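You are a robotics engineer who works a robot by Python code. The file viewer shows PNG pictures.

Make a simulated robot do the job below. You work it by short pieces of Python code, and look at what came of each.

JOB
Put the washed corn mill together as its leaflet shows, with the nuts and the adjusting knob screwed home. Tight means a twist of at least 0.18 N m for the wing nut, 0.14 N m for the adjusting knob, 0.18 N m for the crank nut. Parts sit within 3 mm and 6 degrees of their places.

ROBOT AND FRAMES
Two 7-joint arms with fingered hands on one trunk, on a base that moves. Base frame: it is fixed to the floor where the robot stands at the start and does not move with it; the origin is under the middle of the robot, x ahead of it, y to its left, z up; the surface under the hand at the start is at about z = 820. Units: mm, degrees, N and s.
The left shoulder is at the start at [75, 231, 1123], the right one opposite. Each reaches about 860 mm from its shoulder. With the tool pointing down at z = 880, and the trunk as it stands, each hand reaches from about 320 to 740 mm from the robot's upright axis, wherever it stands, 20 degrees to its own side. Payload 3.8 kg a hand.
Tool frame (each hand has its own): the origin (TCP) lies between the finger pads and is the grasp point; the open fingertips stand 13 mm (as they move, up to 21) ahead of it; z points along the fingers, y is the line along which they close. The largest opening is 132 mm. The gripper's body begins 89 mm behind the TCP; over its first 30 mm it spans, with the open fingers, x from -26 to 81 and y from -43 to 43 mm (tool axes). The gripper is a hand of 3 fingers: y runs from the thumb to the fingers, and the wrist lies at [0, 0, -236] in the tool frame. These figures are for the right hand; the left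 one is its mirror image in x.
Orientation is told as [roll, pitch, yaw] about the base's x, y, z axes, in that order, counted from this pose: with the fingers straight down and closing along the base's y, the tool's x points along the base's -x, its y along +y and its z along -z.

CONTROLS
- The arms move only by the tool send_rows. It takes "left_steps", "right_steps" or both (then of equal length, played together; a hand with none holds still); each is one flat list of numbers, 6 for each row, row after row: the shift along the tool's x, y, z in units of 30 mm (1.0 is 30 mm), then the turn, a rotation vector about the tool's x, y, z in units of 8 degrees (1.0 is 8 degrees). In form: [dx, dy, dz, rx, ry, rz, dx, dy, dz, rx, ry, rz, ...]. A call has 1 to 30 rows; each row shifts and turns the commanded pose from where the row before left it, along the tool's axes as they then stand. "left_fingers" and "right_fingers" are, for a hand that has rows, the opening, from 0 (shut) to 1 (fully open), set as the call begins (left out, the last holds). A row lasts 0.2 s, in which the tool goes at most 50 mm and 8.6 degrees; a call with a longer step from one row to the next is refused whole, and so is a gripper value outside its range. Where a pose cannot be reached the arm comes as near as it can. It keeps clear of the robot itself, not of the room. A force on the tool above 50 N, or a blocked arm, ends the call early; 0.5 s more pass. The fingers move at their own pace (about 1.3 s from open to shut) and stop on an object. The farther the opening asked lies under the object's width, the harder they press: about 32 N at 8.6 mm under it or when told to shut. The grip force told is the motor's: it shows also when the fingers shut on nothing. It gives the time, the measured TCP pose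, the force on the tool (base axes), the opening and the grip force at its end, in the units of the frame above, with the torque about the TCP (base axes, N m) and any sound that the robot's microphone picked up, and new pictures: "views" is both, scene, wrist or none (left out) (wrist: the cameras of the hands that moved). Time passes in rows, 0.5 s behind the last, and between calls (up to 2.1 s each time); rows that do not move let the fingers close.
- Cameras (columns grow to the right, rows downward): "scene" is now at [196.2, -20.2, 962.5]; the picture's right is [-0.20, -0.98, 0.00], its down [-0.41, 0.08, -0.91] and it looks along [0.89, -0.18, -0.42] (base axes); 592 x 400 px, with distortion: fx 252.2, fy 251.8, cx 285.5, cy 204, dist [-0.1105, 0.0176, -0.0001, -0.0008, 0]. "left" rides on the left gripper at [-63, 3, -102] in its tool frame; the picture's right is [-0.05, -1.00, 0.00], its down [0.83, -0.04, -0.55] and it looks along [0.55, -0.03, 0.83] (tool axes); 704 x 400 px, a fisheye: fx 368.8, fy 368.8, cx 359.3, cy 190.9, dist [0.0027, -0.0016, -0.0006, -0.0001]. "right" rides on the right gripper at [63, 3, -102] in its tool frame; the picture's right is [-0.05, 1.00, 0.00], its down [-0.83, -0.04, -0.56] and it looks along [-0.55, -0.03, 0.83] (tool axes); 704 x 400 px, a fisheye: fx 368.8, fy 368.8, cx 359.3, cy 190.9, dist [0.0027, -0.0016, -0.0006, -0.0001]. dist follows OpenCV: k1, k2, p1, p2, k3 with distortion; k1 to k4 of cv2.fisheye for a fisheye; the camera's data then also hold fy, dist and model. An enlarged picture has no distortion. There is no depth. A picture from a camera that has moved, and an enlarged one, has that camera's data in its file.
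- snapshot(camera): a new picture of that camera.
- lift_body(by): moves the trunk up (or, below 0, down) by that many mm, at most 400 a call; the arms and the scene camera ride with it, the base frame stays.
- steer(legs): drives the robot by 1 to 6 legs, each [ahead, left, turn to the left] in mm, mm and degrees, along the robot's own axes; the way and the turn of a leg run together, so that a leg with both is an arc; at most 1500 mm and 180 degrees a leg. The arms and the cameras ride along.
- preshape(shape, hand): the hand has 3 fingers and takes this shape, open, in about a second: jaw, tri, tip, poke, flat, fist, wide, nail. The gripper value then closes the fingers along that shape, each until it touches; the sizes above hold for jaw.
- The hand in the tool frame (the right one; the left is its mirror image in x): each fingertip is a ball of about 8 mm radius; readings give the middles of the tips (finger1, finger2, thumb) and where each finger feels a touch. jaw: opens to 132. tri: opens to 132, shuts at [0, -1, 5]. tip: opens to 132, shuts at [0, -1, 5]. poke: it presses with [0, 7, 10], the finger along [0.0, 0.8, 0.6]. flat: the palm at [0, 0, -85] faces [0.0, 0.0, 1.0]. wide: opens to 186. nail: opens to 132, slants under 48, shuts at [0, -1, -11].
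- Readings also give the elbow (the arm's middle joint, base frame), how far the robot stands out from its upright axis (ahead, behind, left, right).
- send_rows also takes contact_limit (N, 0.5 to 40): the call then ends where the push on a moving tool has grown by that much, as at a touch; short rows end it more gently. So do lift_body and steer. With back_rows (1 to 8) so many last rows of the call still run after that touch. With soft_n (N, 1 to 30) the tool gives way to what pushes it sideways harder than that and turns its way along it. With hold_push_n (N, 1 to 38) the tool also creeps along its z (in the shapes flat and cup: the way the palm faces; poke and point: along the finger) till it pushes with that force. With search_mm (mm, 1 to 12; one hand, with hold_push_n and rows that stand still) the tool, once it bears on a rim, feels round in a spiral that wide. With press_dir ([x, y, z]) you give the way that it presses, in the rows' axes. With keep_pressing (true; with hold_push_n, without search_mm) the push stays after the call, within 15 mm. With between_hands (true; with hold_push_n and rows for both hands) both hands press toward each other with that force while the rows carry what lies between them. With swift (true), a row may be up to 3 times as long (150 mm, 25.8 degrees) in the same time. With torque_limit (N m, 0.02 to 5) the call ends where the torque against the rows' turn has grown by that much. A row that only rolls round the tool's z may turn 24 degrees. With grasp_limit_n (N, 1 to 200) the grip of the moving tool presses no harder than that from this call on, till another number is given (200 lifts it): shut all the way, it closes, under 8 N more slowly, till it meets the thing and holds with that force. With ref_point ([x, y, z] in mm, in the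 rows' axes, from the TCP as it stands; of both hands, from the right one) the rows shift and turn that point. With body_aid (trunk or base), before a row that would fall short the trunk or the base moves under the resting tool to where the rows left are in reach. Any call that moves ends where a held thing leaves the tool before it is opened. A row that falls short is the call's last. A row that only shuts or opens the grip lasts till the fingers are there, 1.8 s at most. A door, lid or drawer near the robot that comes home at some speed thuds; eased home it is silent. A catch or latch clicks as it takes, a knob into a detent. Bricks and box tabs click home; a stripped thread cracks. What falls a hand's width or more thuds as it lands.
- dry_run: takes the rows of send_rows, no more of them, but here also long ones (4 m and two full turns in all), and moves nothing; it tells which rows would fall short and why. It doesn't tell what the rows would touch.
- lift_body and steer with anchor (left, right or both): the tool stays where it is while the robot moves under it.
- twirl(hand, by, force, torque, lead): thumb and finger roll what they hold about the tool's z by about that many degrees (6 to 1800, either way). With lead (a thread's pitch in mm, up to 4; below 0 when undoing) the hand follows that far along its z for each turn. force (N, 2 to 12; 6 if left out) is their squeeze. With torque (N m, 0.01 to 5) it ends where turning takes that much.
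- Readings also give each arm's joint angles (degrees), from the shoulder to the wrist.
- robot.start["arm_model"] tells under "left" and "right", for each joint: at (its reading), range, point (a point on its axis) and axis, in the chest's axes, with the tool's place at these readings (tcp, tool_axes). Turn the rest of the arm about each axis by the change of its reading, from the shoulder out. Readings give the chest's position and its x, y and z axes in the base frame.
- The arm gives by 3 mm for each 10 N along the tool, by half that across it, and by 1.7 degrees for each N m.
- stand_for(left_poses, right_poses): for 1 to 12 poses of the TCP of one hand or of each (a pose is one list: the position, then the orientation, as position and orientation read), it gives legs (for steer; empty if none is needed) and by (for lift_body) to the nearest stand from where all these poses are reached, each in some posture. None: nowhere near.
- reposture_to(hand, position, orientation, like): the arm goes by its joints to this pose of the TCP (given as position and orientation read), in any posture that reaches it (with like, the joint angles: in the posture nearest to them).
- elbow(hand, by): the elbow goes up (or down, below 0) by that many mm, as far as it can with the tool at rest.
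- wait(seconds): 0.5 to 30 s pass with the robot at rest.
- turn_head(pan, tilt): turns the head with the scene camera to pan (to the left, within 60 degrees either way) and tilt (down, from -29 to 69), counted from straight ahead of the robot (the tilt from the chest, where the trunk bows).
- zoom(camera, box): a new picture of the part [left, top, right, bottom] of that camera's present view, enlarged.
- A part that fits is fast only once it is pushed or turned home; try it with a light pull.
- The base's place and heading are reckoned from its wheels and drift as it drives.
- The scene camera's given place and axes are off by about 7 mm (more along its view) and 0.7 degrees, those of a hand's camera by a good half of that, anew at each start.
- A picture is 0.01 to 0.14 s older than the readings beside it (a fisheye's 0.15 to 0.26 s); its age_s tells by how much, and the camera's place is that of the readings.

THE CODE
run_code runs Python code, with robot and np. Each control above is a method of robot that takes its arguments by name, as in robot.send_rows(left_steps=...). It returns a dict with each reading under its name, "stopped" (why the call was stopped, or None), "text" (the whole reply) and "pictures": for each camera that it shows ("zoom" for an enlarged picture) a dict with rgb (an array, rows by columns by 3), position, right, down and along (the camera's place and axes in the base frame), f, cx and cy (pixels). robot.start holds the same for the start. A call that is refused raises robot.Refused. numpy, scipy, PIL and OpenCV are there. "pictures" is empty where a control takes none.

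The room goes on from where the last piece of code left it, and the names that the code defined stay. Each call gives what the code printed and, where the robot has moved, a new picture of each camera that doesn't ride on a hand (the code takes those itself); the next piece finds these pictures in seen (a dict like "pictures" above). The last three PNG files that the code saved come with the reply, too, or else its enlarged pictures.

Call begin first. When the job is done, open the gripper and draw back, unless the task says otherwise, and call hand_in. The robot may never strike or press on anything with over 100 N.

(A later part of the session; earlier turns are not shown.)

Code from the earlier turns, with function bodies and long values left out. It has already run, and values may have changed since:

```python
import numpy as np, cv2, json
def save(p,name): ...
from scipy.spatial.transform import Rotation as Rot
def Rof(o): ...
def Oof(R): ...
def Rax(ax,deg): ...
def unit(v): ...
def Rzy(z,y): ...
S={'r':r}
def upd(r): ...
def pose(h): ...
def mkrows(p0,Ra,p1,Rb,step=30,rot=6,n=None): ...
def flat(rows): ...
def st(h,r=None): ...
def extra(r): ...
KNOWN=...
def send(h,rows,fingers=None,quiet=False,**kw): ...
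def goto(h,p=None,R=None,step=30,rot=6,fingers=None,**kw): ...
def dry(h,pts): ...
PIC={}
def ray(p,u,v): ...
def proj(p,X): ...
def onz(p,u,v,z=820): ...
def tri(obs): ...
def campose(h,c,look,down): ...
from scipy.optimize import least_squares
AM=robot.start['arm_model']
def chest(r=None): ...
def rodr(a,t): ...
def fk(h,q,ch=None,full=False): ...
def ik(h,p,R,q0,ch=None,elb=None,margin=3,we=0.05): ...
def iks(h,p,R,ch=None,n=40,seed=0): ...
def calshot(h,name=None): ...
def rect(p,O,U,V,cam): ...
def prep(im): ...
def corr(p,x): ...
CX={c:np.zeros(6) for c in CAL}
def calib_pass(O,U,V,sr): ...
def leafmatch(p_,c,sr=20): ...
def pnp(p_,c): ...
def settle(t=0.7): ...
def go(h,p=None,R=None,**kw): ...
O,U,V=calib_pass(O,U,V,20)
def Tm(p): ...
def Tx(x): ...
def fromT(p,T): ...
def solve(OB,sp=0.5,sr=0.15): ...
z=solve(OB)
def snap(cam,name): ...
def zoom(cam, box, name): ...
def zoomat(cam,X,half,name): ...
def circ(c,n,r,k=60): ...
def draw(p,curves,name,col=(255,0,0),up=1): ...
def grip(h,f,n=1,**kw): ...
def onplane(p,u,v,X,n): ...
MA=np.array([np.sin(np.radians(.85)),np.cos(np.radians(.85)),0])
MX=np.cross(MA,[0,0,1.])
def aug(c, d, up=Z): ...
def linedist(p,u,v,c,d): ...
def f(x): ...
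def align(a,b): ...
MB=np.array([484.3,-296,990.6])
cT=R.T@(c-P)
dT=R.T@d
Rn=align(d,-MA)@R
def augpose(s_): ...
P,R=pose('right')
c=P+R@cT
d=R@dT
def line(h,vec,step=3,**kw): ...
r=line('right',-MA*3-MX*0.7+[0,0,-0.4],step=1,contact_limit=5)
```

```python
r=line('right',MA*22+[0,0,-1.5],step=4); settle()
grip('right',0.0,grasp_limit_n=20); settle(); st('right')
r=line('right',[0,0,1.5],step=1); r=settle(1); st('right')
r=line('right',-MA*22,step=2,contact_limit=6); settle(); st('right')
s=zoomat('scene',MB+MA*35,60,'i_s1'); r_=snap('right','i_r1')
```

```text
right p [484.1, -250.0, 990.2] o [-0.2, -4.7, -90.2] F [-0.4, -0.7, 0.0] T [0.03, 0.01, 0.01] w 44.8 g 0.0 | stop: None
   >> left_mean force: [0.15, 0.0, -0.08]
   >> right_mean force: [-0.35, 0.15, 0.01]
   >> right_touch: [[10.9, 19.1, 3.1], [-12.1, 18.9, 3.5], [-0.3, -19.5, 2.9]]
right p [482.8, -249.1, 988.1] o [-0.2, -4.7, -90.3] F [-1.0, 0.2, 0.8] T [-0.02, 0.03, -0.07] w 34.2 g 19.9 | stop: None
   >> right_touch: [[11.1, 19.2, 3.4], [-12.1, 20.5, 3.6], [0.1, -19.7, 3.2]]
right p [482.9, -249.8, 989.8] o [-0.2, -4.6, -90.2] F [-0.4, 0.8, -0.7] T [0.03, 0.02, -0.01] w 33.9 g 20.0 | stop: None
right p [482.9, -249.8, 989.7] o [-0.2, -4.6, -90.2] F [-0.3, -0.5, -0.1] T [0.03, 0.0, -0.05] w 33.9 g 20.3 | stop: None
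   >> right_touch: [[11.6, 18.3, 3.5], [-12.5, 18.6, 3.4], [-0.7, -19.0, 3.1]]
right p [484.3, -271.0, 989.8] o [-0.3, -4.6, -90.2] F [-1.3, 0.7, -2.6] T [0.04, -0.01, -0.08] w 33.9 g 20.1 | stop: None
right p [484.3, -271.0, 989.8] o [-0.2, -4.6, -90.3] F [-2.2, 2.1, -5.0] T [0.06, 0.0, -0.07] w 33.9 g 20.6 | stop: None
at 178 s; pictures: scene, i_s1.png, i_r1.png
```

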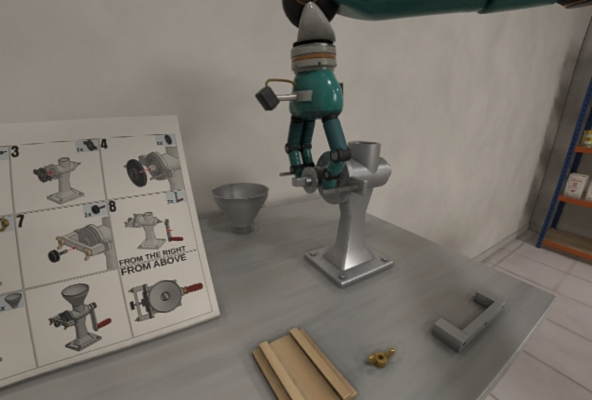

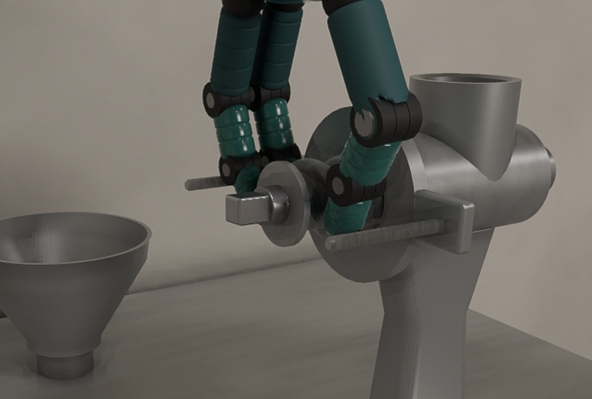

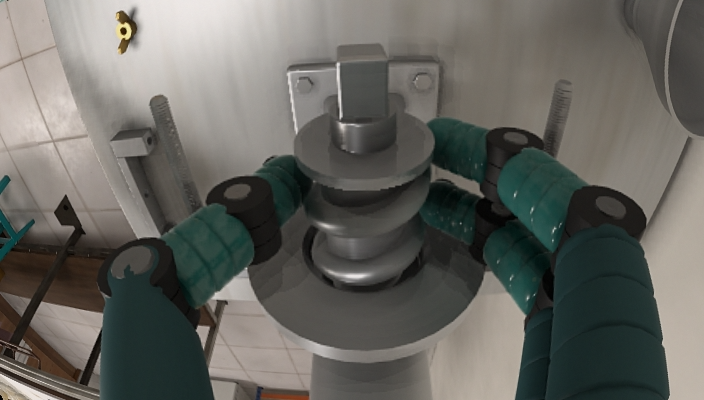

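```python
def grip(h,f,n=1,**kw):
    r=upd(robot.send_rows(**{h+'_steps':[0.]*6*n,h+'_fingers':float(f)},**kw)); note(r); return r
def note(r):
    for l in r['text'].split('\n'):
        if not any(l.split(':')[0]==x for x in KNOWN) and 'joints allow' not in l and 'mean force' not in l: print('   >>',l)
grip('right',0.35); settle()
line('right',MA*25,step=5); settle()
go('right',[440,-200,1080],Rof([0,0,-90]),step=12)
upd(robot.turn_head(pan=-30,tilt=0))
for sh in('tri','tip','nail'):
    r=upd(robot.preshape(shape=sh,hand='right')); print(sh,r['right_gripper_width'],r['right_fingertips'])
    for f in (0.3,0.15,0.08,0.0):
        r=grip('right',f,grasp_limit_n=10); settle(.5); r=S['r']; print(f,r['right_gripper_width'],r['right_fingertips'],r['right_grip_force'])
        if f==0.15: zoomat('scene',[440,-200,1105],60,'sh_'+sh)
```

```text
right p [484.7, -245.7, 991.6] o [-0.2, -4.7, -90.2] F [-0.1, 0.2, -0.7] T [-0.02, -0.02, 0.01] w 45.9 g 0.1 | stop: None
tri 131.9 [[12.0, 72.6, 5.9], [-12.0, 72.3, 5.7], [0.3, -73.3, 5.4]]
0.3 40.2 [[12.3, 27.0, 4.9], [-12.0, 28.1, 5.4], [0.2, -28.7, 4.2]] 0.0
0.15 18.7 [[12.5, 18.0, 5.4], [-12.0, 17.9, 5.7], [0.1, -19.2, 3.6]] 0.1
0.08 10.1 [[11.6, 14.2, 4.5], [-11.7, 12.4, 5.1], [0.8, -13.6, 4.1]] 0.1
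0.0 0.0 [[12.1, 4.4, 4.1], [-12.5, 3.9, 3.8], [-0.8, -3.4, 3.0]] 9.9
tip 131.8 [[11.7, 70.3, 6.7], [-12.2, 69.9, 6.9], [0.3, -69.9, 5.4]]
0.3 39.7 [[12.0, 27.0, 4.7], [-12.2, 27.8, 4.5], [-0.3, -28.7, 4.1]] 0.1
0.15 18.7 [[12.0, 18.5, 5.8], [-11.8, 18.1, 5.8], [0.7, -18.7, 4.2]] 0.0
0.08 10.3 [[12.2, 13.2, 5.0], [-11.5, 13.3, 5.0], [0.0, -14.1, 4.0]] 0.3
0.0 0.1 [[11.8, 3.4, 4.5], [-11.4, 3.4, 5.2], [0.7, -2.8, 2.8]] 9.8
nail 124.6 [[11.7, 66.2, 7.8], [-13.2, 68.9, 7.1], [0.5, -71.2, 5.6]]
0.3 40.0 [[12.2, 27.6, -11.3], [-12.4, 27.8, -11.3], [0.1, -28.9, -11.7]] 0.0
0.15 20.1 [[11.6, 17.8, -11.3], [-12.1, 17.9, -10.6], [-0.2, -19.2, -11.9]] 0.1
0.08 10.6 [[12.3, 13.4, -10.5], [-11.3, 13.2, -9.9], [-0.8, -14.4, -12.1]] 0.1
0.0 0.0 [[11.5, 2.7, -12.3], [-11.4, 2.3, -12.4], [0.4, -5.3, -13.0]] 10.1
at 215 s; pictures: scene, sh_tri.png, sh_tip.png, sh_nail.png
```

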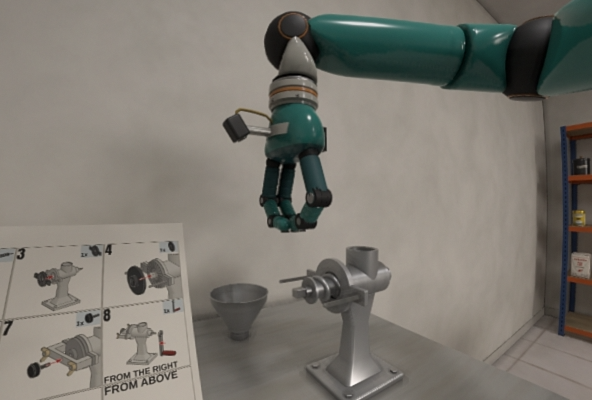

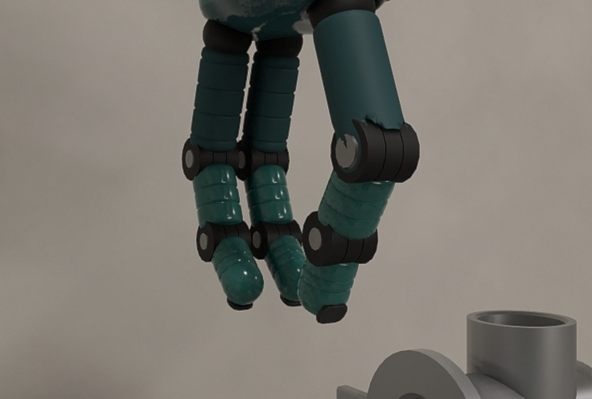

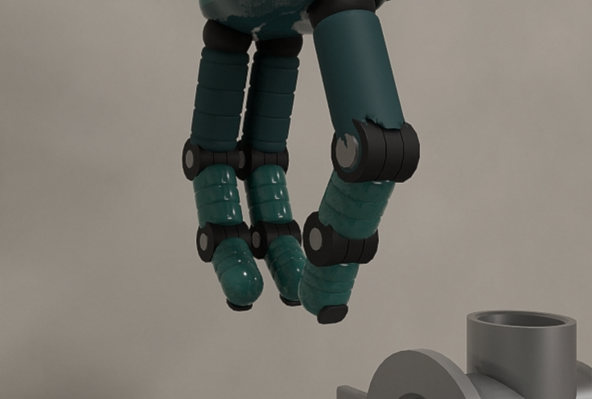

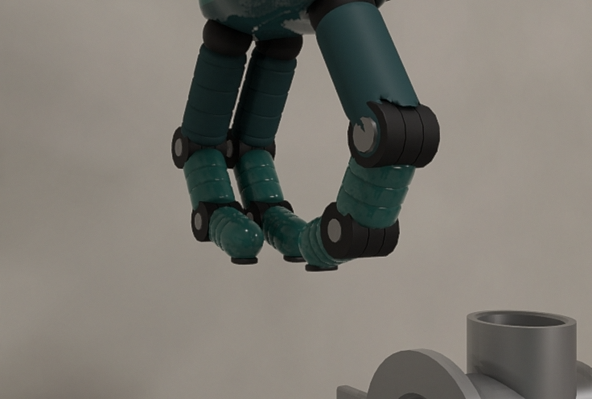

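```python
go('right',[440,-170,1080],Rof([0,0,-90.85]),step=12)
upd(robot.preshape(shape='tri',hand='right')); grip('right',0.0,grasp_limit_n=15); settle(); print(S['r']['right_fingertips'])
Rin=Rof([0,0,-90.85]); ft=np.array(S['r']['right_fingertips'][1]); ft=np.array([-12,ft[1]-1,ft[2]+0.5])
tg=lambda s_: MB+MA*(s_+8)+[0,0,-1]-Rin@ft
go('right',tg(85)+[0,0,50],Rin,step=12); go('right',tg(85),Rin,step=8,contact_limit=4); st('right')
upd(robot.turn_head(pan=-30,tilt=20)); settle()
s=zoomat('scene',MB+MA*45,60,'i_s1'); r_=snap('right','i_r1')
```

```text
[[11.9, 1.0, 3.9], [-12.4, 0.7, 3.5], [-0.4, -4.1, 2.5]]
right p [487.2, -189.8, 992.9] o [-0.1, 0.0, -91.0] F [0.9, 0.8, -0.9] T [-0.01, 0.0, 0.0] w 0.1 g 14.9 | stop: None
at 234 s; pictures: scene, i_s1.png, i_r1.png
```

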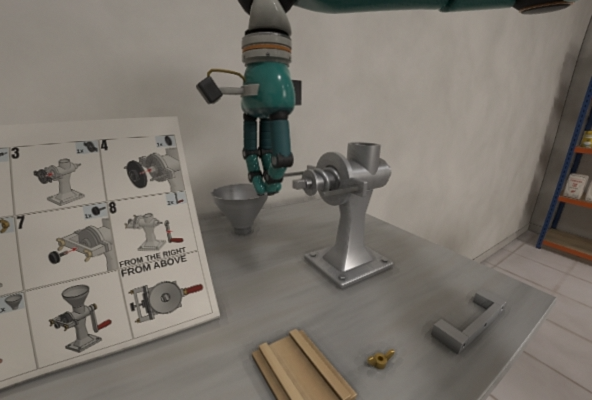

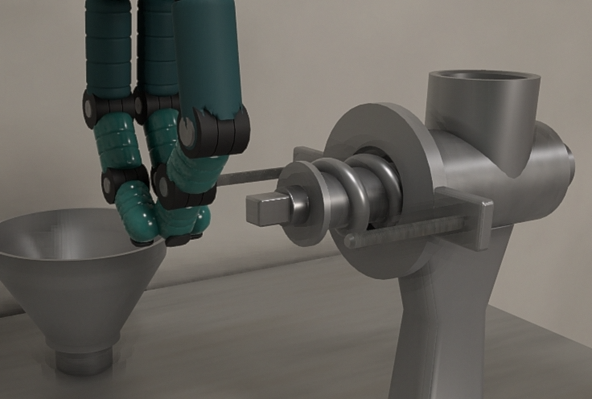

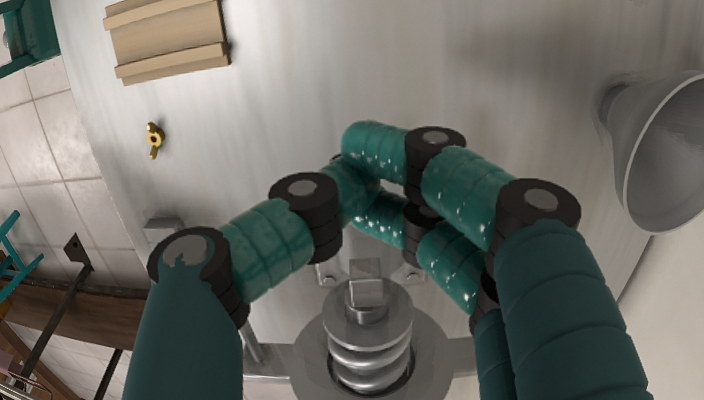

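```python
line('right',-MX*2.5,step=2); settle()
r=line('right',-MA*40,step=2,contact_limit=10); settle(); st('right')
if not r['stopped']:
    r=line('right',-MA*26,step=1,contact_limit=10); settle(); st('right')
s=zoomat('scene',MB+MA*-30,70,'i_s1'); r_=snap('right','i_r1')
```

```text
right p [483.4, -190.0, 994.4] o [-0.1, 0.0, -91.0] F [0.5, 0.2, -0.5] T [0.05, 0.01, 0.0] w 0.1 g 14.8 | stop: None
right p [483.3, -229.4, 992.5] o [-0.1, 0.1, -90.9] F [1.6, 2.7, -0.6] T [0.01, 0.0, 0.03] w 0.1 g 15.1 | stop: None
right p [483.3, -229.5, 992.4] o [-0.1, 0.0, -91.0] F [-0.7, 0.8, 0.6] T [-0.04, -0.02, -0.01] w 0.1 g 15.1 | stop: None
right p [483.1, -254.1, 993.1] o [-0.2, 0.0, -90.9] F [-0.5, 4.9, 0.5] T [0.06, -0.07, 0.06] w 0.1 g 15.2 | stop: None
right p [483.2, -254.1, 993.2] o [-0.1, -0.1, -90.8] F [-0.2, 5.0, -0.7] T [-0.01, 0.01, 0.01] w 0.1 g 14.8 | stop: None
at 247 s; pictures: scene, i_s1.png, i_r1.png
```

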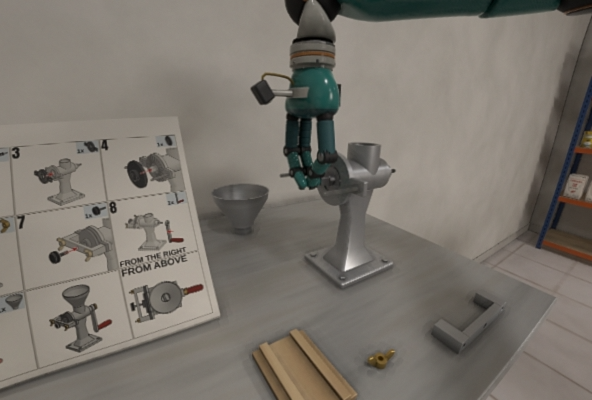

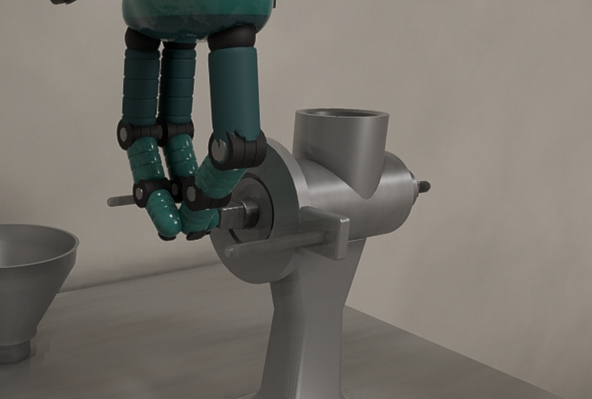

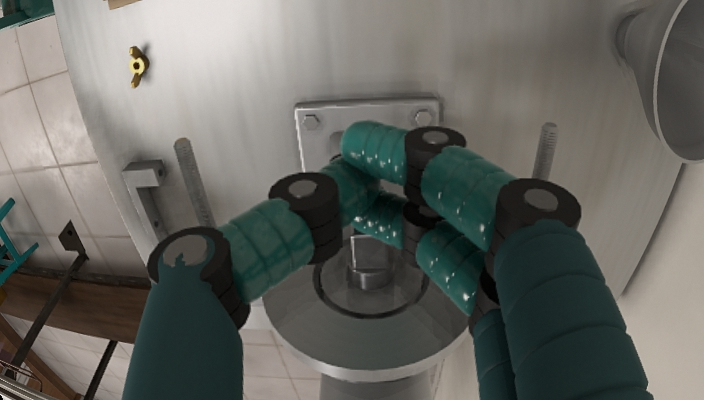

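```python
r=line('right',-MA*4,step=0.5,contact_limit=7); settle(); st('right'); print(S['r']['right_fingertips'])
line('right',MA*30,step=5); settle()
grip('right',0.5); go('right',[484,-215,1030],Rin,step=10)
s=zoomat('scene',MB+MA*-30,70,'i_s1'); r_=zoomat('right',MB+MA*10,75,'i_r1')
```

```text
right p [483.6, -253.7, 994.4] o [-0.2, 0.2, -90.5] F [-0.6, 9.3, -0.3] T [0.04, 0.03, 0.02] w 0.1 g 15.5 | stop: None
right p [483.6, -253.6, 994.5] o [-0.2, 0.2, -90.5] F [-0.5, 10.2, -0.3] T [0.04, 0.02, 0.04] w 0.1 g 14.8 | stop: None
[[11.9, 1.0, 3.9], [-12.4, 0.7, 3.5], [-0.4, -4.1, 2.5]]
right p [483.8, -229.3, 994.7] o [-0.3, -0.1, -90.8] F [-0.4, 0.1, -0.6] T [-0.01, 0.03, 0.01] w 0.1 g 14.7 | stop: None
at 255 s; pictures: scene, i_s1.png, i_r1.png
```

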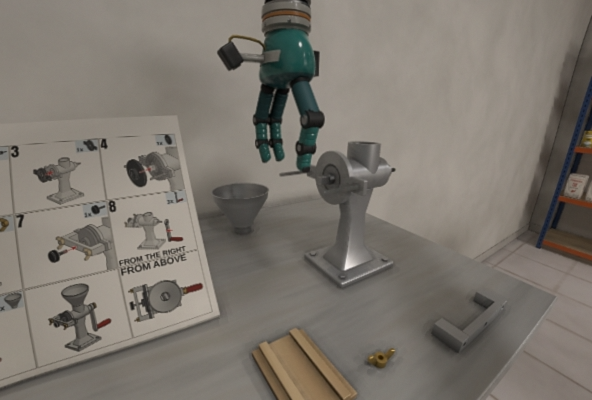

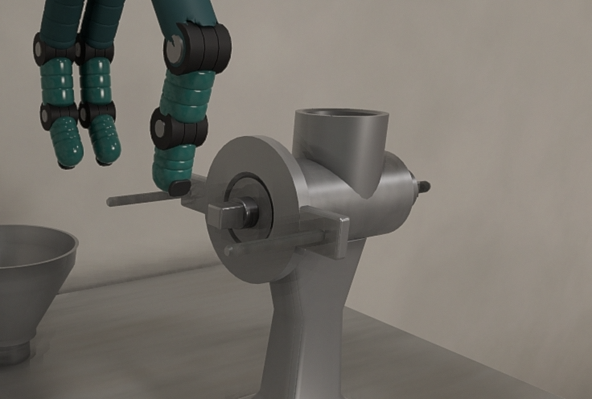

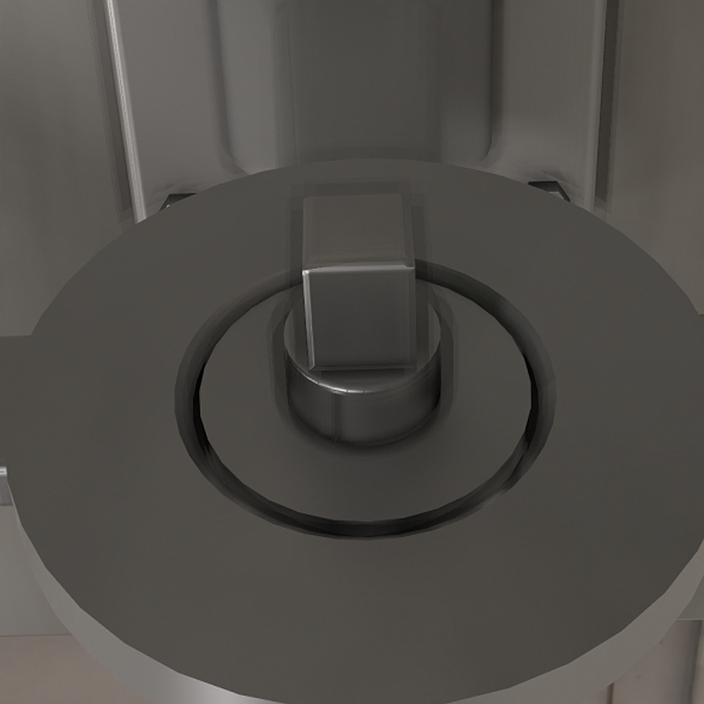

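```python
# world = base frame at the start
c4=PIC['c4']; 
LL=[corr(PIC[k],CX['left']) for k in('l1','l2','l3')]
d5=corr(PIC['d5'],CX['right'])
print('TR',tri([(LL[0],553,42),(d5,229,353)]),'BR',tri([(LL[0],478,224),(d5,294,83)]),'TL',tri([(LL[0],136,28),(LL[2],355,316)]), 'BL',onz(LL[0],202,220,823))
LO=np.array([452.,321,821]); LU=unit([0.018,-1,0]); LV=unit([0.5*0.9998,0.5*0.018,0.866]); LN=np.cross(LU,LV)
print(LN,LO+LU*420+LV*297,LO+LU*420,LO+LV*297)
```

```text
TR (array([ 610.94,  -92.22, 1088.96]), [0.4, 0.4]) BR (array([ 468.39, -101.14,  815.4 ]), [0.78, 0.78]) TL (array([ 612.56,  322.52, 1082.76]), [1.81, 1.81]) BL [455.38 318.12 823.  ]
[-0.87 -0.02  0.5 ] [ 608.03  -96.26 1078.21] [459.56 -98.93 821.  ] [ 600.47  323.67 1078.21]
at 255 s; pictures: none, as the robot has not moved
```

```python
go('right',[440,-200,1100],Rof([0,0,-30]),step=15); go('right',[430,-170,1100],Rof([0,0,20]),step=15)
zoomat('scene',[540,-97,950],150,'e_s'); zoomat('right',[540,-97,950],170,'e_r')
```

```text
at 262 s; pictures: scene, e_s.png, e_r.png
```

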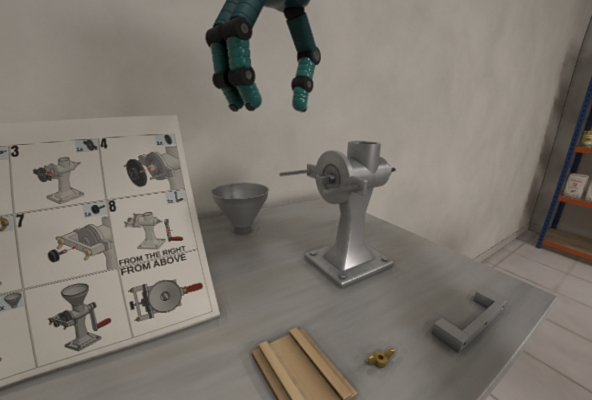

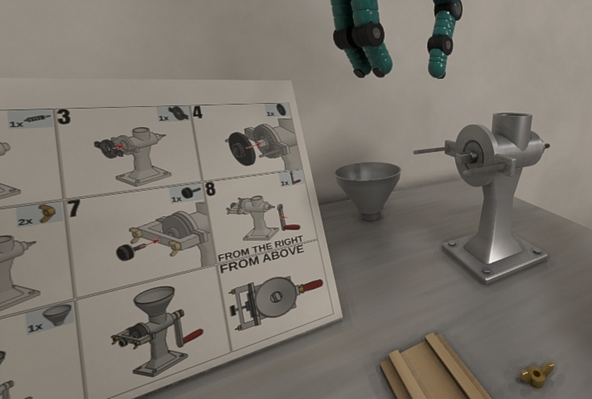

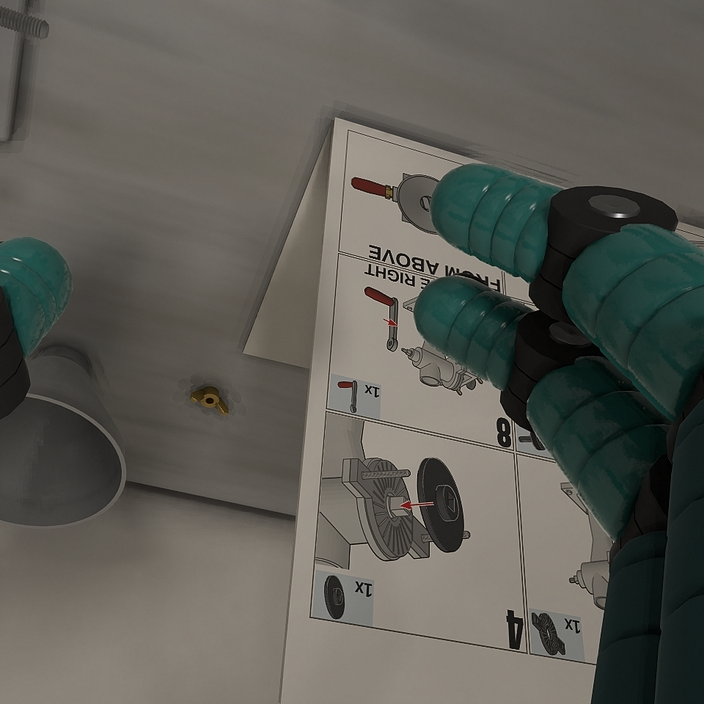

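```python
es,er=PIC['e_s'],PIC['e_r']
BR=tri([(es,342,317),(er,335,118)]); G=tri([(es,290,103),(er,310,616)]); print(BR,G)
v=unit(G[0]-BR[0]); print(v)
LV=unit([v[0],v[0]*0.015,v[2]]); LU=unit([0.015,-1,0]); LN=np.cross(LU,LV)
TR=onplane(es,291,80,BR[0],LN); print(TR,np.linalg.norm(TR-BR[0]))
LO=BR[0]-LU*420; LH=np.linalg.norm(TR-BR[0])
print('axis-to-leaflet distances',(MB-LO)@LN,(MB+MX*58-LO)@LN)
def boxd(X,o,ax,lo,hi):
    q=(X-o)@np.array(ax).T; d=np.maximum(np.maximum(np.array(lo)-q,q-np.array(hi)),0); return np.linalg.norm(d,axis=1)
I3=np.eye(3)
ENV={'leaf':(LO,[LU,LV,LN],[0,0,-8],[420,LH,0]),
 'rib1':(np.zeros(3),I3,[470,-40,820],[600,-15,960]),'rib2':(np.zeros(3),I3,[470,240,820],[600,265,960]),
 'rib1b':(np.zeros(3),I3,[600,-40,820],[655,-15,900]),'rib2b':(np.zeros(3),I3,[600,240,820],[655,265,900]),
 'wall':(np.zeros(3),I3,[850,-2000,0],[900,2000,3000]),'table':(np.zeros(3),I3,[215,-570,780],[840,1100,820]),
 'mill':(np.zeros(3),I3,[440,-425,820],[528,-296,1043]),'ears':(np.zeros(3),I3,[415,-305,978],[553,-236,1002]),
 'hopper':(np.zeros(3),I3,[660,-285,820],[765,-178,915]),'leaf2':(np.zeros(3),I3,[600,560,820],[830,900,1030])}
W2B=np.eye(4)  # world -> reported base frame
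def toB(X): return np.array(X,float)@W2B[:3,:3].T+W2B[:3,3]
def toW(X): return (np.array(X,float)-W2B[:3,3])@W2B[:3,:3]
def spheres(h,q,ch=None):
    p,R,pts,_=fk(h,q,ch,True); sg=1 if h=='right' else -1; out=[]
    for t in np.linspace(0,1,6): out.append((pts[1]*(1-t)+pts[3]*t,52,'upper'))
    for t in np.linspace(0,1,8): out.append((pts[3]*(1-t)+pts[5]*t,42,'fore'))
    for z_ in(-236,-200,-170,-135): out.append((p+R@[0,0,z_],40,'wrist'))
    out.append((p+R@[sg*68,3,-108],24,'cam'))
    return out
def clear(h,q,ch=None,world=False,skip=()):
    sp=spheres(h,q,ch); X=np.array([s_[0] for s_ in sp]); rr=np.array([s_[1] for s_ in sp])
    if not world: X=toW(X)
    best=(1e9,)
    for k,b in ENV.items():
        if k in skip: continue
        d=boxd(X,*b)-rr; i=d.argmin()
        if d[i]<best[0]: best=(round(float(d[i]),1),k,sp[i][2])
    return best
def chest_at(x,y,hd,top=True):
    cp,cR=(np.array([-18.1,0,1183.1]),Rax([0,1,0],7.07)) if top else (np.array([33.4,0,1101.5]),Rax([0,1,0],23.8))
    Rz=Rax([0,0,1],hd); return Rz@cp+[x,y,0],Rz@cR
def survey(h,P,R,ch,n=30):
    qs=iks(h,P,R,ch,n); rg=np.array(AM[h]['range'])
    L=[(clear(h,q,ch,True,('table',)),int(np.min(np.minimum(q-rg[:,0],rg[:,1]-q))),q.round().astype(int).tolist(),fk(h,q,ch,True)[2][3].round().tolist()) for q in qs]
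    L.sort(key=lambda a:-min(a[0][0],3*a[1])); return L
for stand in[(90,100,-25),(90,150,-35)]:
    ch=chest_at(*stand); print(stand)
    for nm,P,o in[('burr',[783,263,835],[0,0,180]),('burr0',[783,263,835],[0,0,0]),('burr up',[783,263,1120],[0,0,180]),('knob',[749,132,855],[0,0,180]),('crank',[700,390,860],[0,0,180])]:
        L=survey('left',P,Rof(o),ch); print(nm,len(L),L[:2])
```

```text
(array([468.12, -98.88, 823.72]), [0.64, 0.64]) (array([ 599.84,  -90.55, 1058.57]), [1.02, 1.02])
[0.49 0.03 0.87]
[ 614.81  -98.04 1085.23] 299.84571296392556
axis-to-leaflet distances 70.11182516012855 19.548645259902774
(90, 100, -25)
burr 20 [((25.0, 'wall', 'fore'), 28, [90, 57, -118, 51, 127, -60, -65], [532.0, 356.0, 1204.0]), ((24.9, 'wall', 'fore'), 11, [95, 53, -135, 50, -37, 55, 110], [534.0, 334.0, 1221.0])]
burr0 19 [((-24.0, 'wall', 'cam'), 29, [62, 54, -47, 50, 73, -85, 120], [513.0, 387.0, 1104.0]), ((-24.0, 'wall', 'cam'), 5, [97, 51, -142, 50, -30, 54, -73], [534.0, 324.0, 1226.0])]
burr up 16 [((25.0, 'wall', 'fore'), 14, [122, 27, 132, 46, 52, 90, 75], [490.0, 206.0, 1338.0]), ((25.0, 'wall', 'fore'), 19, [117, 24, 119, 46, 66, 96, 71], [495.0, 194.0, 1316.0])]
knob 15 [((41.7, 'leaf', 'fore'), 14, [102, 44, -133, 56, -41, 55, 127], [531.0, 271.0, 1242.0]), ((36.0, 'leaf', 'fore'), 28, [97, 47, -119, 57, 125, -60, -48], [535.0, 293.0, 1224.0])]
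crank 19 [((61.4, 'leaf', 'fore'), 31, [91, 86, -115, 82, 112, -56, -60], [468.0, 494.0, 1255.0]), ((61.4, 'leaf', 'fore'), 29, [92, 85, -118, 82, -67, 55, 120], [469.0, 492.0, 1257.0])]
(90, 150, -35)
burr 19 [((25.0, 'wall', 'fore'), 9, [98, 65, -138, 64, -42, 49, 119], [564.0, 363.0, 1249.0]), ((25.0, 'wall', 'fore'), 26, [91, 69, -121, 65, 124, -55, -55], [563.0, 389.0, 1229.0])]
burr0 16 [((-24.0, 'wall', 'cam'), 20, [45, 56, -21, 64, -120, 95, -53], [529.0, 421.0, 1061.0]), ((-24.0, 'wall', 'cam'), 31, [52, 65, -44, 64, 78, -84, 131], [542.0, 436.0, 1110.0])]
burr up 12 [((25.0, 'wall', 'fore'), 19, [117, 23, 111, 61, 70, 96, 66], [502.0, 168.0, 1317.0]), ((24.9, 'wall', 'fore'), 19, [125, 76, -128, 61, -54, 87, 123], [520.0, 406.0, 1356.0])]
knob 15 [((50.5, 'leaf', 'fore'), 23, [99, 56, -123, 66, 124, -56, -40], [566.0, 312.0, 1244.0]), ((50.3, 'leaf', 'fore'), 24, [98, 57, -122, 66, -56, 56, 140], [566.0, 313.0, 1244.0])]
crank 19 [((66.7, 'leaf', 'fore'), 40, [77, 98, -101, 94, -76, 57, 131], [491.0, 534.0, 1254.0]), ((66.6, 'leaf', 'fore'), 44, [78, 98, -102, 94, 104, -56, -49], [491.0, 534.0, 1255.0])]
at 262 s; pictures: none, as the robot has not moved
```

```python
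upd(robot.preshape(shape='jaw',hand='right'))
go('right',[340,-300,1150],Rof([0,0,0]),step=20)
print(S['r']['left_joint angles'])
r=dry('left',[([330,370,1180],Rof([0,0,100])),([330,370,1180],Rof([0,0,160])),([330,370,1180],Rof([0,0,210]))])
if 'every row' in r['text']:
    go('left',[330,370,1180],Rof([0,0,100]),step=20); go('left',None,Rof([0,0,160]));go('left',None,Rof([0,0,210])); st('left')
print(S['r']['left_joint angles'],S['r']['left_elbow'],S['r']['chest position'],S['r']['stands out'])
```

```text
[73.1, 111.6, -57.0, 116.8, -58.6, 90.9, -3.6]
every row is in reach
left fingertips at the last pose, as now bent (base frame): [[357.0, 300.0, 1175.0], [377.0, 312.0, 1175.0], [293.0, 435.0, 1175.0]]
left p [330.7, 369.8, 1179.8] o [-0.1, -0.2, -149.9] F [-0.5, -0.2, 0.8] T [0.03, 0.0, 0.03] w 132.2 g 0.1 | stop: None
[91.5, 98.3, -53.4, 111.0, -62.9, 109.8, 161.2] [105.6, 531.2, 1303.7] [-19.6, 0.9, 1185.1] [390.0, 280.0, 604.0, 586.0]
at 274 s; pictures: scene
```

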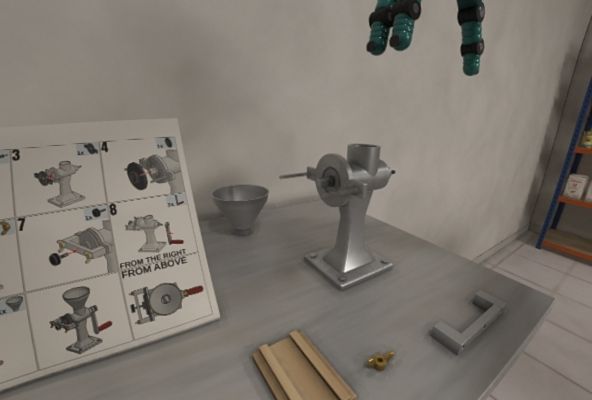

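```python
zc_=z.copy()
def leafX(X3):
    C=O+200*U+150*V; L=Tx(zc_[18:24]); d=X3-C; u=d@U;v=d@V
    return (np.outer(u*(1+zc_[24]/100)+v*zc_[26]/100,U)+np.outer(v*(1+zc_[25]/100),V))@L[:3,:3].T+L[:3,3]+C
def register(cams=('scene',),apply=True):
    global W2B
    obs=[]
    for c in cams:
        p_=corr(robot.snapshot(camera=c)['pictures'][c],CX[c]); pw=fromT(p_,np.linalg.inv(W2B)@Tm(p_))
        X3,W=leafmatch(pw,c,sr=50)
        if len(X3)>8: obs.append((p_,leafX(X3),W))
    def Tq(x):
        T=np.eye(4);T[:3,:3]=Rax([0,0,1],x[3]);T[:3,3]=x[:3]; return T
    C=np.array([540,100,950.])
    def T_(x):
        T=Tq(x); T[:3,3]+=C-T[:3,:3]@C; return T
    def f(x):
        T=T_(x); return np.concatenate([(proj(p_,X@T[:3,:3].T+T[:3,3])-W).ravel() for p_,X,W in obs])
    s=least_squares(f,np.zeros(4),loss='soft_l1',f_scale=0.5)
    print('register',s.x,'n',len(s.fun)//2,'med',np.median(np.abs(s.fun)).round(2))
    if apply: W2B=T_(s.x); W2B[2,3]=0
    return s.x
upd(robot.turn_head(pan=15,tilt=25)); settle(); register(apply=False)
r=upd(robot.steer(legs=[[0,130,0],[0,0,-30]])); note(r); print(r['robot x, y, heading']); st('left'); st('right')
upd(robot.turn_head(pan=28,tilt=25)); settle(); register()
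```

```text
register [-0.44 -0.05  0.06 -0.03] n 132 med 0.05
[-0.1, 129.6, -29.3]
left p [470.1, 291.2, 1178.5] o [-0.2, -0.2, -179.4] F [0.8, -0.1, -1.2] T [0.04, -0.02, -0.01] w 132.2 g 0.1 | stop: None
right p [147.2, -297.6, 1150.8] o [-0.1, 0.0, -29.3] F [0.2, 0.0, 0.1] T [0.0, -0.01, 0.04] w 131.6 g 0.0 | stop: None
register [-0.48  5.29  0.    0.44] n 132 med 0.06
at 281 s; pictures: scene
```

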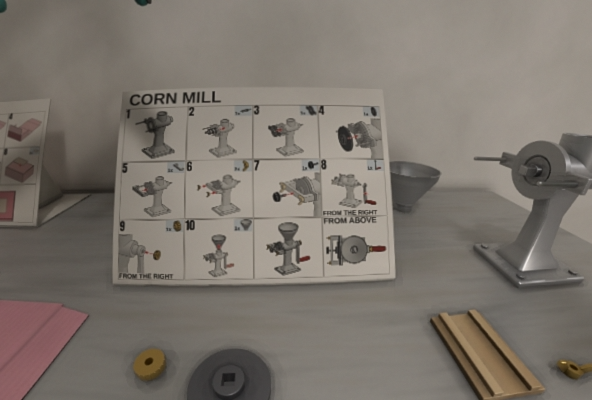

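```python
def drive(x,y,hd=None):
    # to a place in the reported base frame, heading kept (turn afterwards)
    bx,by,bh=S['r']['robot x, y, heading']; v=Rax([0,0,1],-bh)@np.array([x-bx,y-by,0]); legs=[]
    if np.linalg.norm(v)>3: legs.append([float(v[0]),float(v[1]),0.])
    if hd is not None and abs(hd-bh)>1: legs.append([0.,0.,float(hd-bh)])
    r=upd(robot.steer(legs=legs)); note(r); settle(); print('at',S['r']['robot x, y, heading'],r['stopped']); return r
drive(60,130)
P,R=np.array([230,-270,1100.]),Rof([0,-10,80])
r=dry('right',[(P,R)])
if 'every row' in r['text']:
    go('right',P,R); p_=snap('right','body1')
```

```text
at [60.6, 129.4, -29.6] None
every row is in reach
right fingertips at the last pose, as now bent (base frame): [[156.0, -269.0, 1092.0], [160.0, -246.0, 1096.0], [304.0, -283.0, 1096.0]]
at 290 s; pictures: scene, body1.png
```

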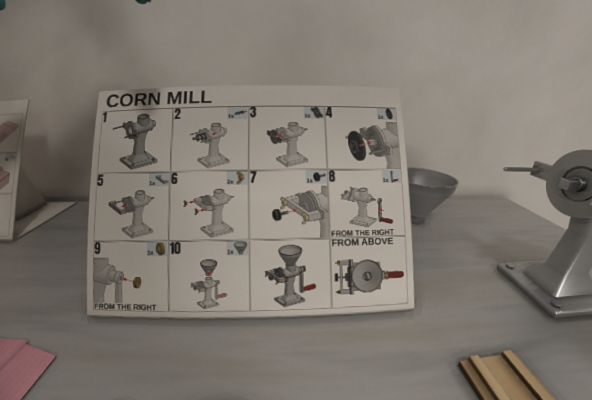

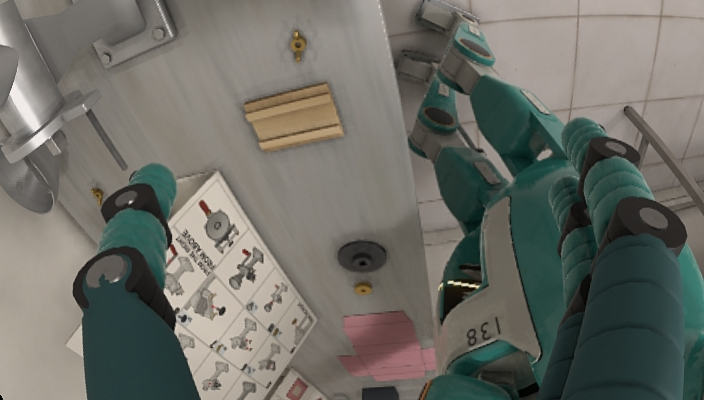

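```python
drive(88,130); register()
def RB(R): return W2B[:3,:3]@R
def chk(h): 
    q=S['r'][h+'_joint angles']; print('  q',q,'elbow',S['r'][h+'_elbow'],'clear',clear(h,q,skip=('table',)))
chk('left')
r=dry('left',[(toB([760,263,1130]),RB(Rof([0,0,180]))),(toB([783,263,835]),RB(Rof([0,0,180])))])
go('left',toB([745,263,1140]),RB(Rof([0,0,180])),step=20); st('left'); chk('left')
snap('left','b0')
```

```text
at [88.4, 131.5, -29.3] None
register [-0.12  5.63  0.09  0.48] n 132 med 0.05
  q [91.8, 98.5, -53.2, 111.1, -62.7, 109.9, 161.3] elbow [442.9, 540.2, 1304.4] clear (196.6, 'leaf', 'wrist')
every row is in reach
left fingertips at the last pose, as now bent (base frame): [[771.0, 197.0, 827.0], [795.0, 198.0, 827.0], [782.0, 347.0, 828.0]]
left p [748.5, 270.3, 1137.8] o [-0.1, 0.1, -179.4] F [0.4, 0.2, 0.3] T [-0.02, -0.01, 0.01] w 132.2 g 0.2 | stop: None
  q [93.5, 75.9, -63.5, 66.3, -83.9, 108.2, 133.1] elbow [519.6, 438.0, 1278.6] clear (60.2, 'wall', 'fore')
at 295 s; pictures: scene, b0.png
```

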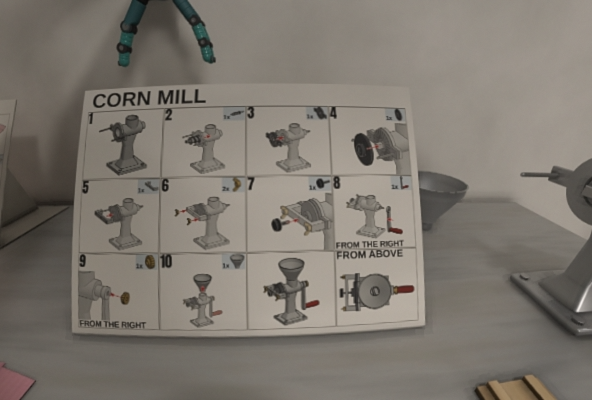

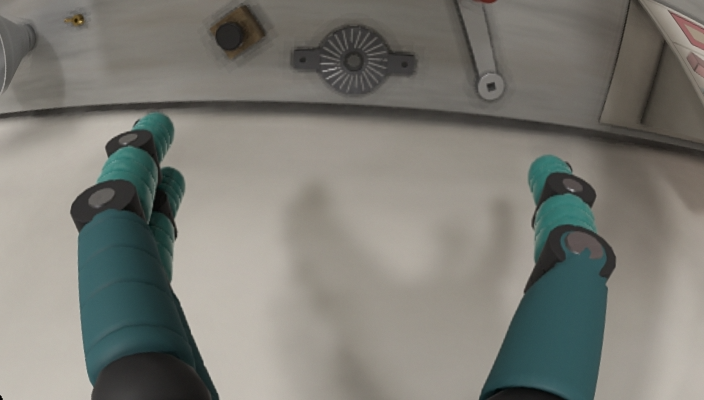

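```python
Rb=RB(Rof([0,0,180]))
for zz in(1080,1020,970):
    go('left',toB([760,263,zz]),Rb,step=12,contact_limit=8); st('left'); chk('left')
    if clear('left',S['r']['left_joint angles'],skip=('table','wall'))[0]<35: break
snap('left','b0')
zoomat('left',toB([783,263,828]),110,'b1')
```

```text
left p [757.6, 270.0, 1079.5] o [-0.1, 0.1, -179.4] F [-0.2, -1.2, -0.5] T [0.02, 0.03, 0.02] w 132.2 g 0.1 | stop: None
  q [87.1, 75.8, -64.2, 68.4, -84.3, 101.3, 133.0] elbow [522.2, 446.6, 1252.6] clear (50.4, 'wall', 'fore')
left p [758.3, 270.1, 1019.3] o [0.4, 0.0, -179.4] F [-0.6, -0.7, 0.0] T [-0.01, 0.0, 0.03] w 132.2 g 0.0 | stop: None
  q [81.3, 76.2, -66.8, 71.5, -83.6, 93.1, 133.8] elbow [518.5, 453.9, 1237.5] clear (49.2, 'wall', 'fore')
left p [757.4, 270.9, 969.3] o [-0.2, 0.0, -179.9] F [0.0, -0.6, 0.1] T [0.03, 0.0, 0.0] w 132.2 g 0.1 | stop: None
  q [76.5, 75.1, -67.8, 72.8, -85.1, 87.7, 134.0] elbow [521.9, 456.9, 1214.3] clear (49.6, 'leaf', 'cam')
at 306 s; pictures: scene, b0.png, b1.png
```

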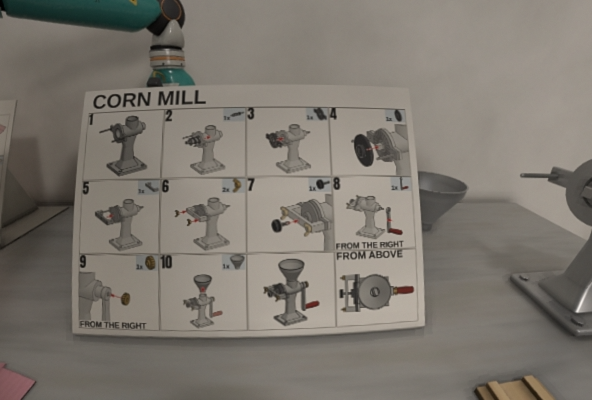

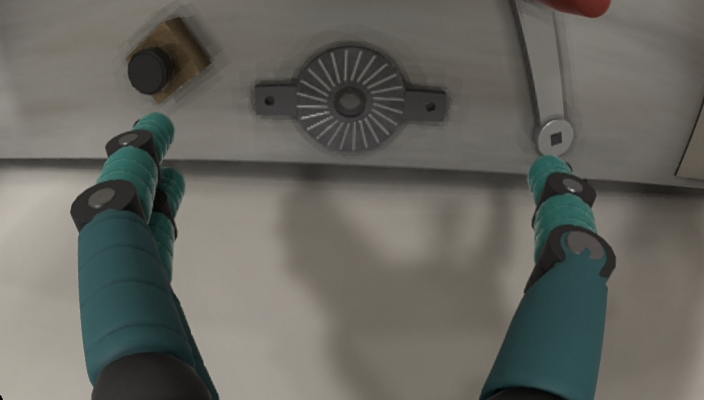

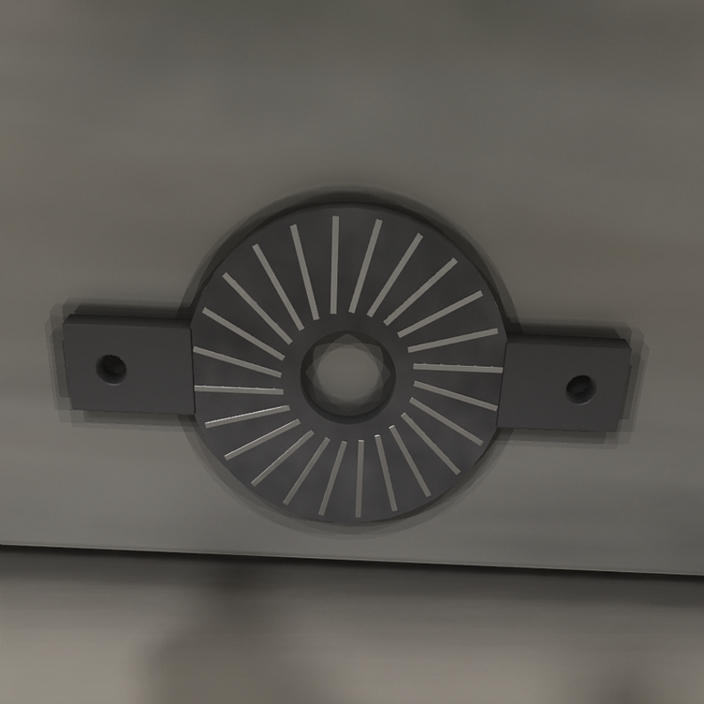

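```python
zoomat('left',toB([749,132,850]),60,'k1')
go('left',toB([760,180,960]),Rb,step=12,contact_limit=8); st('left'); chk('left')
zoomat('left',toB([783,263,828]),110,'b2')
zoomat('left',toB([749,132,850]),60,'k2')
```

```text
left p [759.3, 187.8, 960.9] o [-0.3, -0.1, -179.4] F [0.2, 0.5, -0.4] T [0.01, -0.02, -0.03] w 132.2 g 0.0 | stop: None
  q [80.5, 63.5, -68.9, 66.3, -87.8, 88.7, 139.8] elbow [541.7, 392.9, 1205.5] clear (48.1, 'wall', 'fore')
at 311 s; pictures: scene, k1.png, b2.png, k2.png
```

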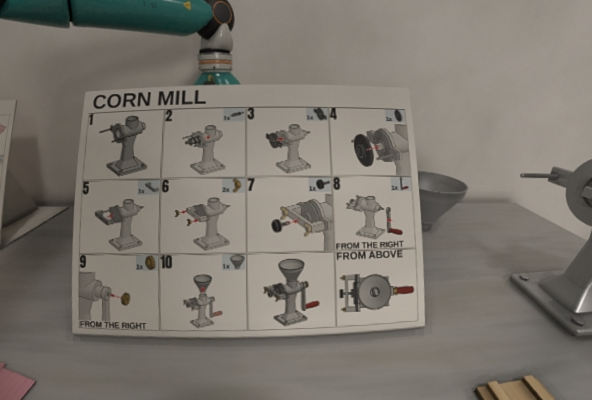

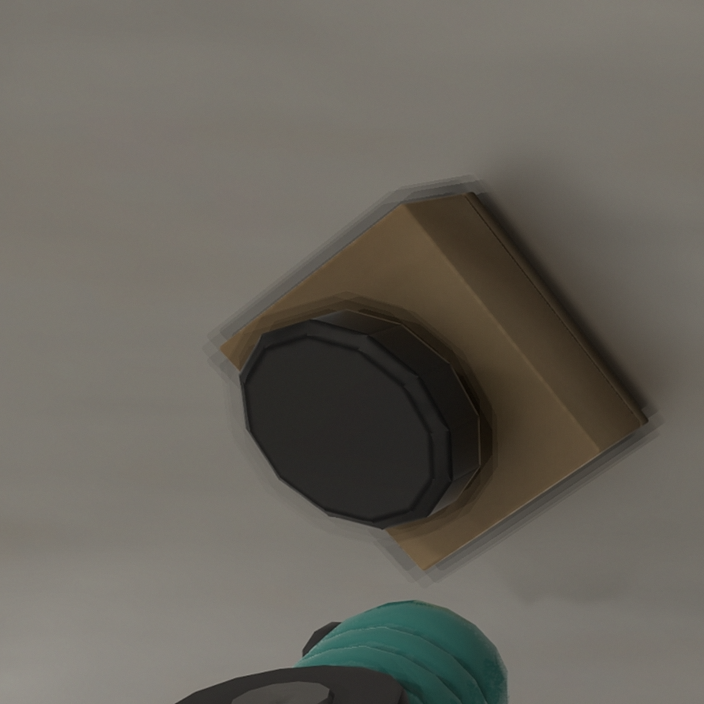

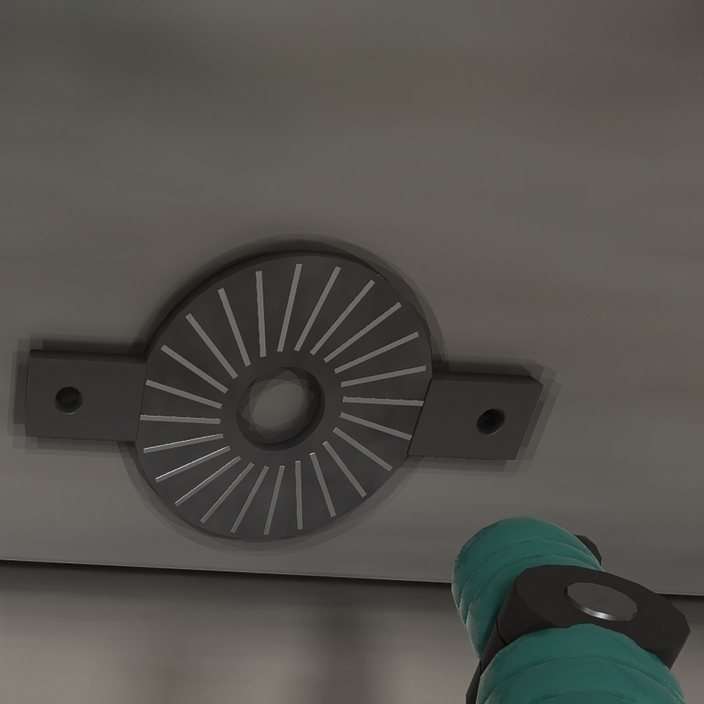

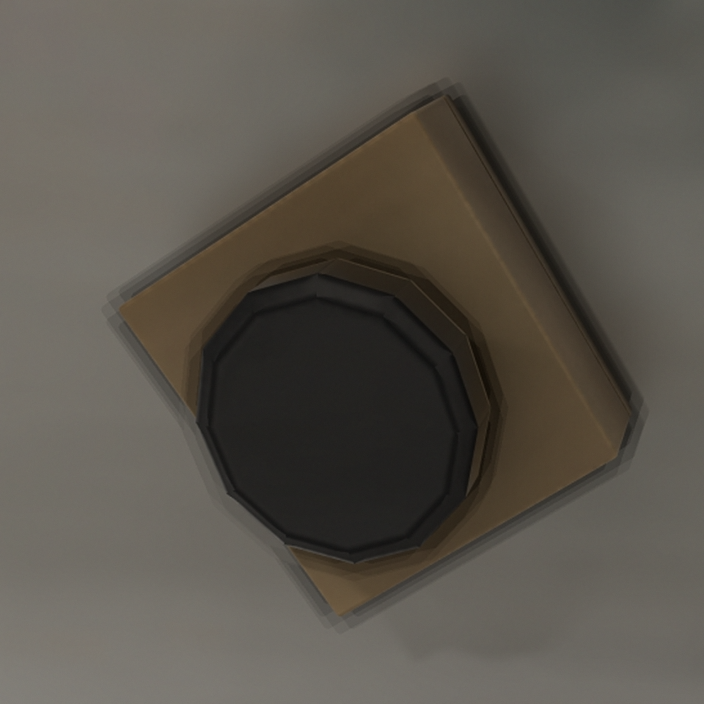

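```python
b1,b2,k1,k2=[PIC[k] for k in('b1','b2','k1','k2')]
T={}
for n,(a,b) in dict(hL=((111,370),(68,400.5)),hR=((580.5,390),(489.5,421.5)),c=((348,377),(279,408)),eL1=((64,321),(29,357)),eL2=((70,409),(25,436)),eR1=((631,346),(543,381)),eR2=((617,431),(515,459)),
   sp1=((335,217),(299,264)),sp2=((359,517),(267,534)),eLb=((72,313),(31,349)),eRb=((626,339),(532,376))).items():
    T[n]=tri([(b1,*a),(b2,*b)]); print(n,T[n])
print(np.linalg.norm(T['hL'][0]-T['hR'][0]))
for n,(a,b) in dict(top=((339,424),(334,423)),blk=((405,206),(415,114)),blk2=((600,452),(617,457)),blkb=((468,194),(446,97)),v=((385,527),(355,561)),vb=((347,309),(337,258)),vt=((315,320),(318,274))).items(): print(n,tri([(k1,*a),(k2,*b)]))
print('edge',tri([(b1,350,559),(b2,300,577)]), onz(b1,350,559),onz(b1,20,545),onz(b1,690,574))
```

```text
hL (array([783.89, 211.18, 829.76]), [0.15, 0.15])
hR (array([784.1 , 326.99, 827.42]), [0.23, 0.23])
c (array([783.95, 268.93, 826.48]), [0.21, 0.21])
eL1 (array([773.76, 200.11, 826.2 ]), [0.05, 0.05])
eL2 (array([794.  , 200.46, 830.97]), [0.1, 0.1])
eR1 (array([772.47, 337.64, 826.8 ]), [0.37, 0.37])
eR2 (array([794.51, 338.09, 827.37]), [0.2, 0.2])
sp1 (array([746.08, 264.58, 828.75]), [0.09, 0.09])
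sp2 (array([821.2 , 273.31, 829.09]), [0.31, 0.31])
eLb (array([773.36, 200.8 , 820.79]), [0.0, 0.0])
eRb (array([772.81, 337.65, 821.14]), [0.14, 0.14])
115.82966731648162
top (array([748.09, 137.56, 868.64]), [0.18, 0.18])
blk (array([719.83, 144.11, 845.76]), [0.02, 0.02])
blk2 (array([756.27, 166.73, 845.9 ]), [0.03, 0.03])
blkb (array([719.83, 144.1 , 825.01]), [0.04, 0.04])
v (array([764.79, 137.78, 865.39]), [0.05, 0.05])
vb (array([733.57, 136.43, 856.  ]), [0.01, 0.01])
vt (array([733.83, 136.23, 864.46]), [0.02, 0.02])
edge (array([813.84, 271.06, 865.24]), [0.09, 0.09]) [839.66 271.51 820.  ] [839.56 179.   820.  ] [839.95 368.99 820.  ]
at 311 s; pictures: none, as the robot has not moved
```

```python
go('left',[770,269,950],Rof([0,0,180.0]),step=12,contact_limit=8); chk('left')
r=upd(robot.preshape(shape='wide',hand='left')); print(r['left_gripper_width'],r['left_fingertips'])
for f in(0.74,0.83):
    grip('left',f); r=settle(); print(f,r['left_gripper_width'],r['left_fingertips'])
go('left',[784,269,890],Rof([0,0,179.9]),step=8,contact_limit=6); st('left'); chk('left')
snap('left','b0')
```

```text
q [75.0, 72.2, -67.6, 68.0, -85.9, 86.0, 131.4] elbow [526.6, 445.4, 1207.5] clear (37.1, 'wall', 'fore')
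184.7 [[-12.4, 101.3, -12.3], [12.1, 100.9, -12.0], [0.1, -101.4, -15.0]]
0.74 137.1 [[-13.1, 76.7, 3.7], [11.7, 77.1, 4.2], [0.4, -78.0, 1.4]]
0.83 153.6 [[-12.4, 85.1, -0.9], [12.0, 85.1, -1.6], [-0.2, -85.3, -3.1]]
left p [782.9, 269.9, 890.4] o [0.3, 0.0, -179.9] F [0.0, 0.3, 0.6] T [0.02, -0.03, -0.01] w 153.6 g 0.1 | stop: None
  q [70.9, 66.8, -68.7, 60.6, -87.5, 80.3, 127.7] elbow [529.8, 426.9, 1171.2] clear (23.4, 'wall', 'fore')
at 324 s; pictures: scene, b0.png
```

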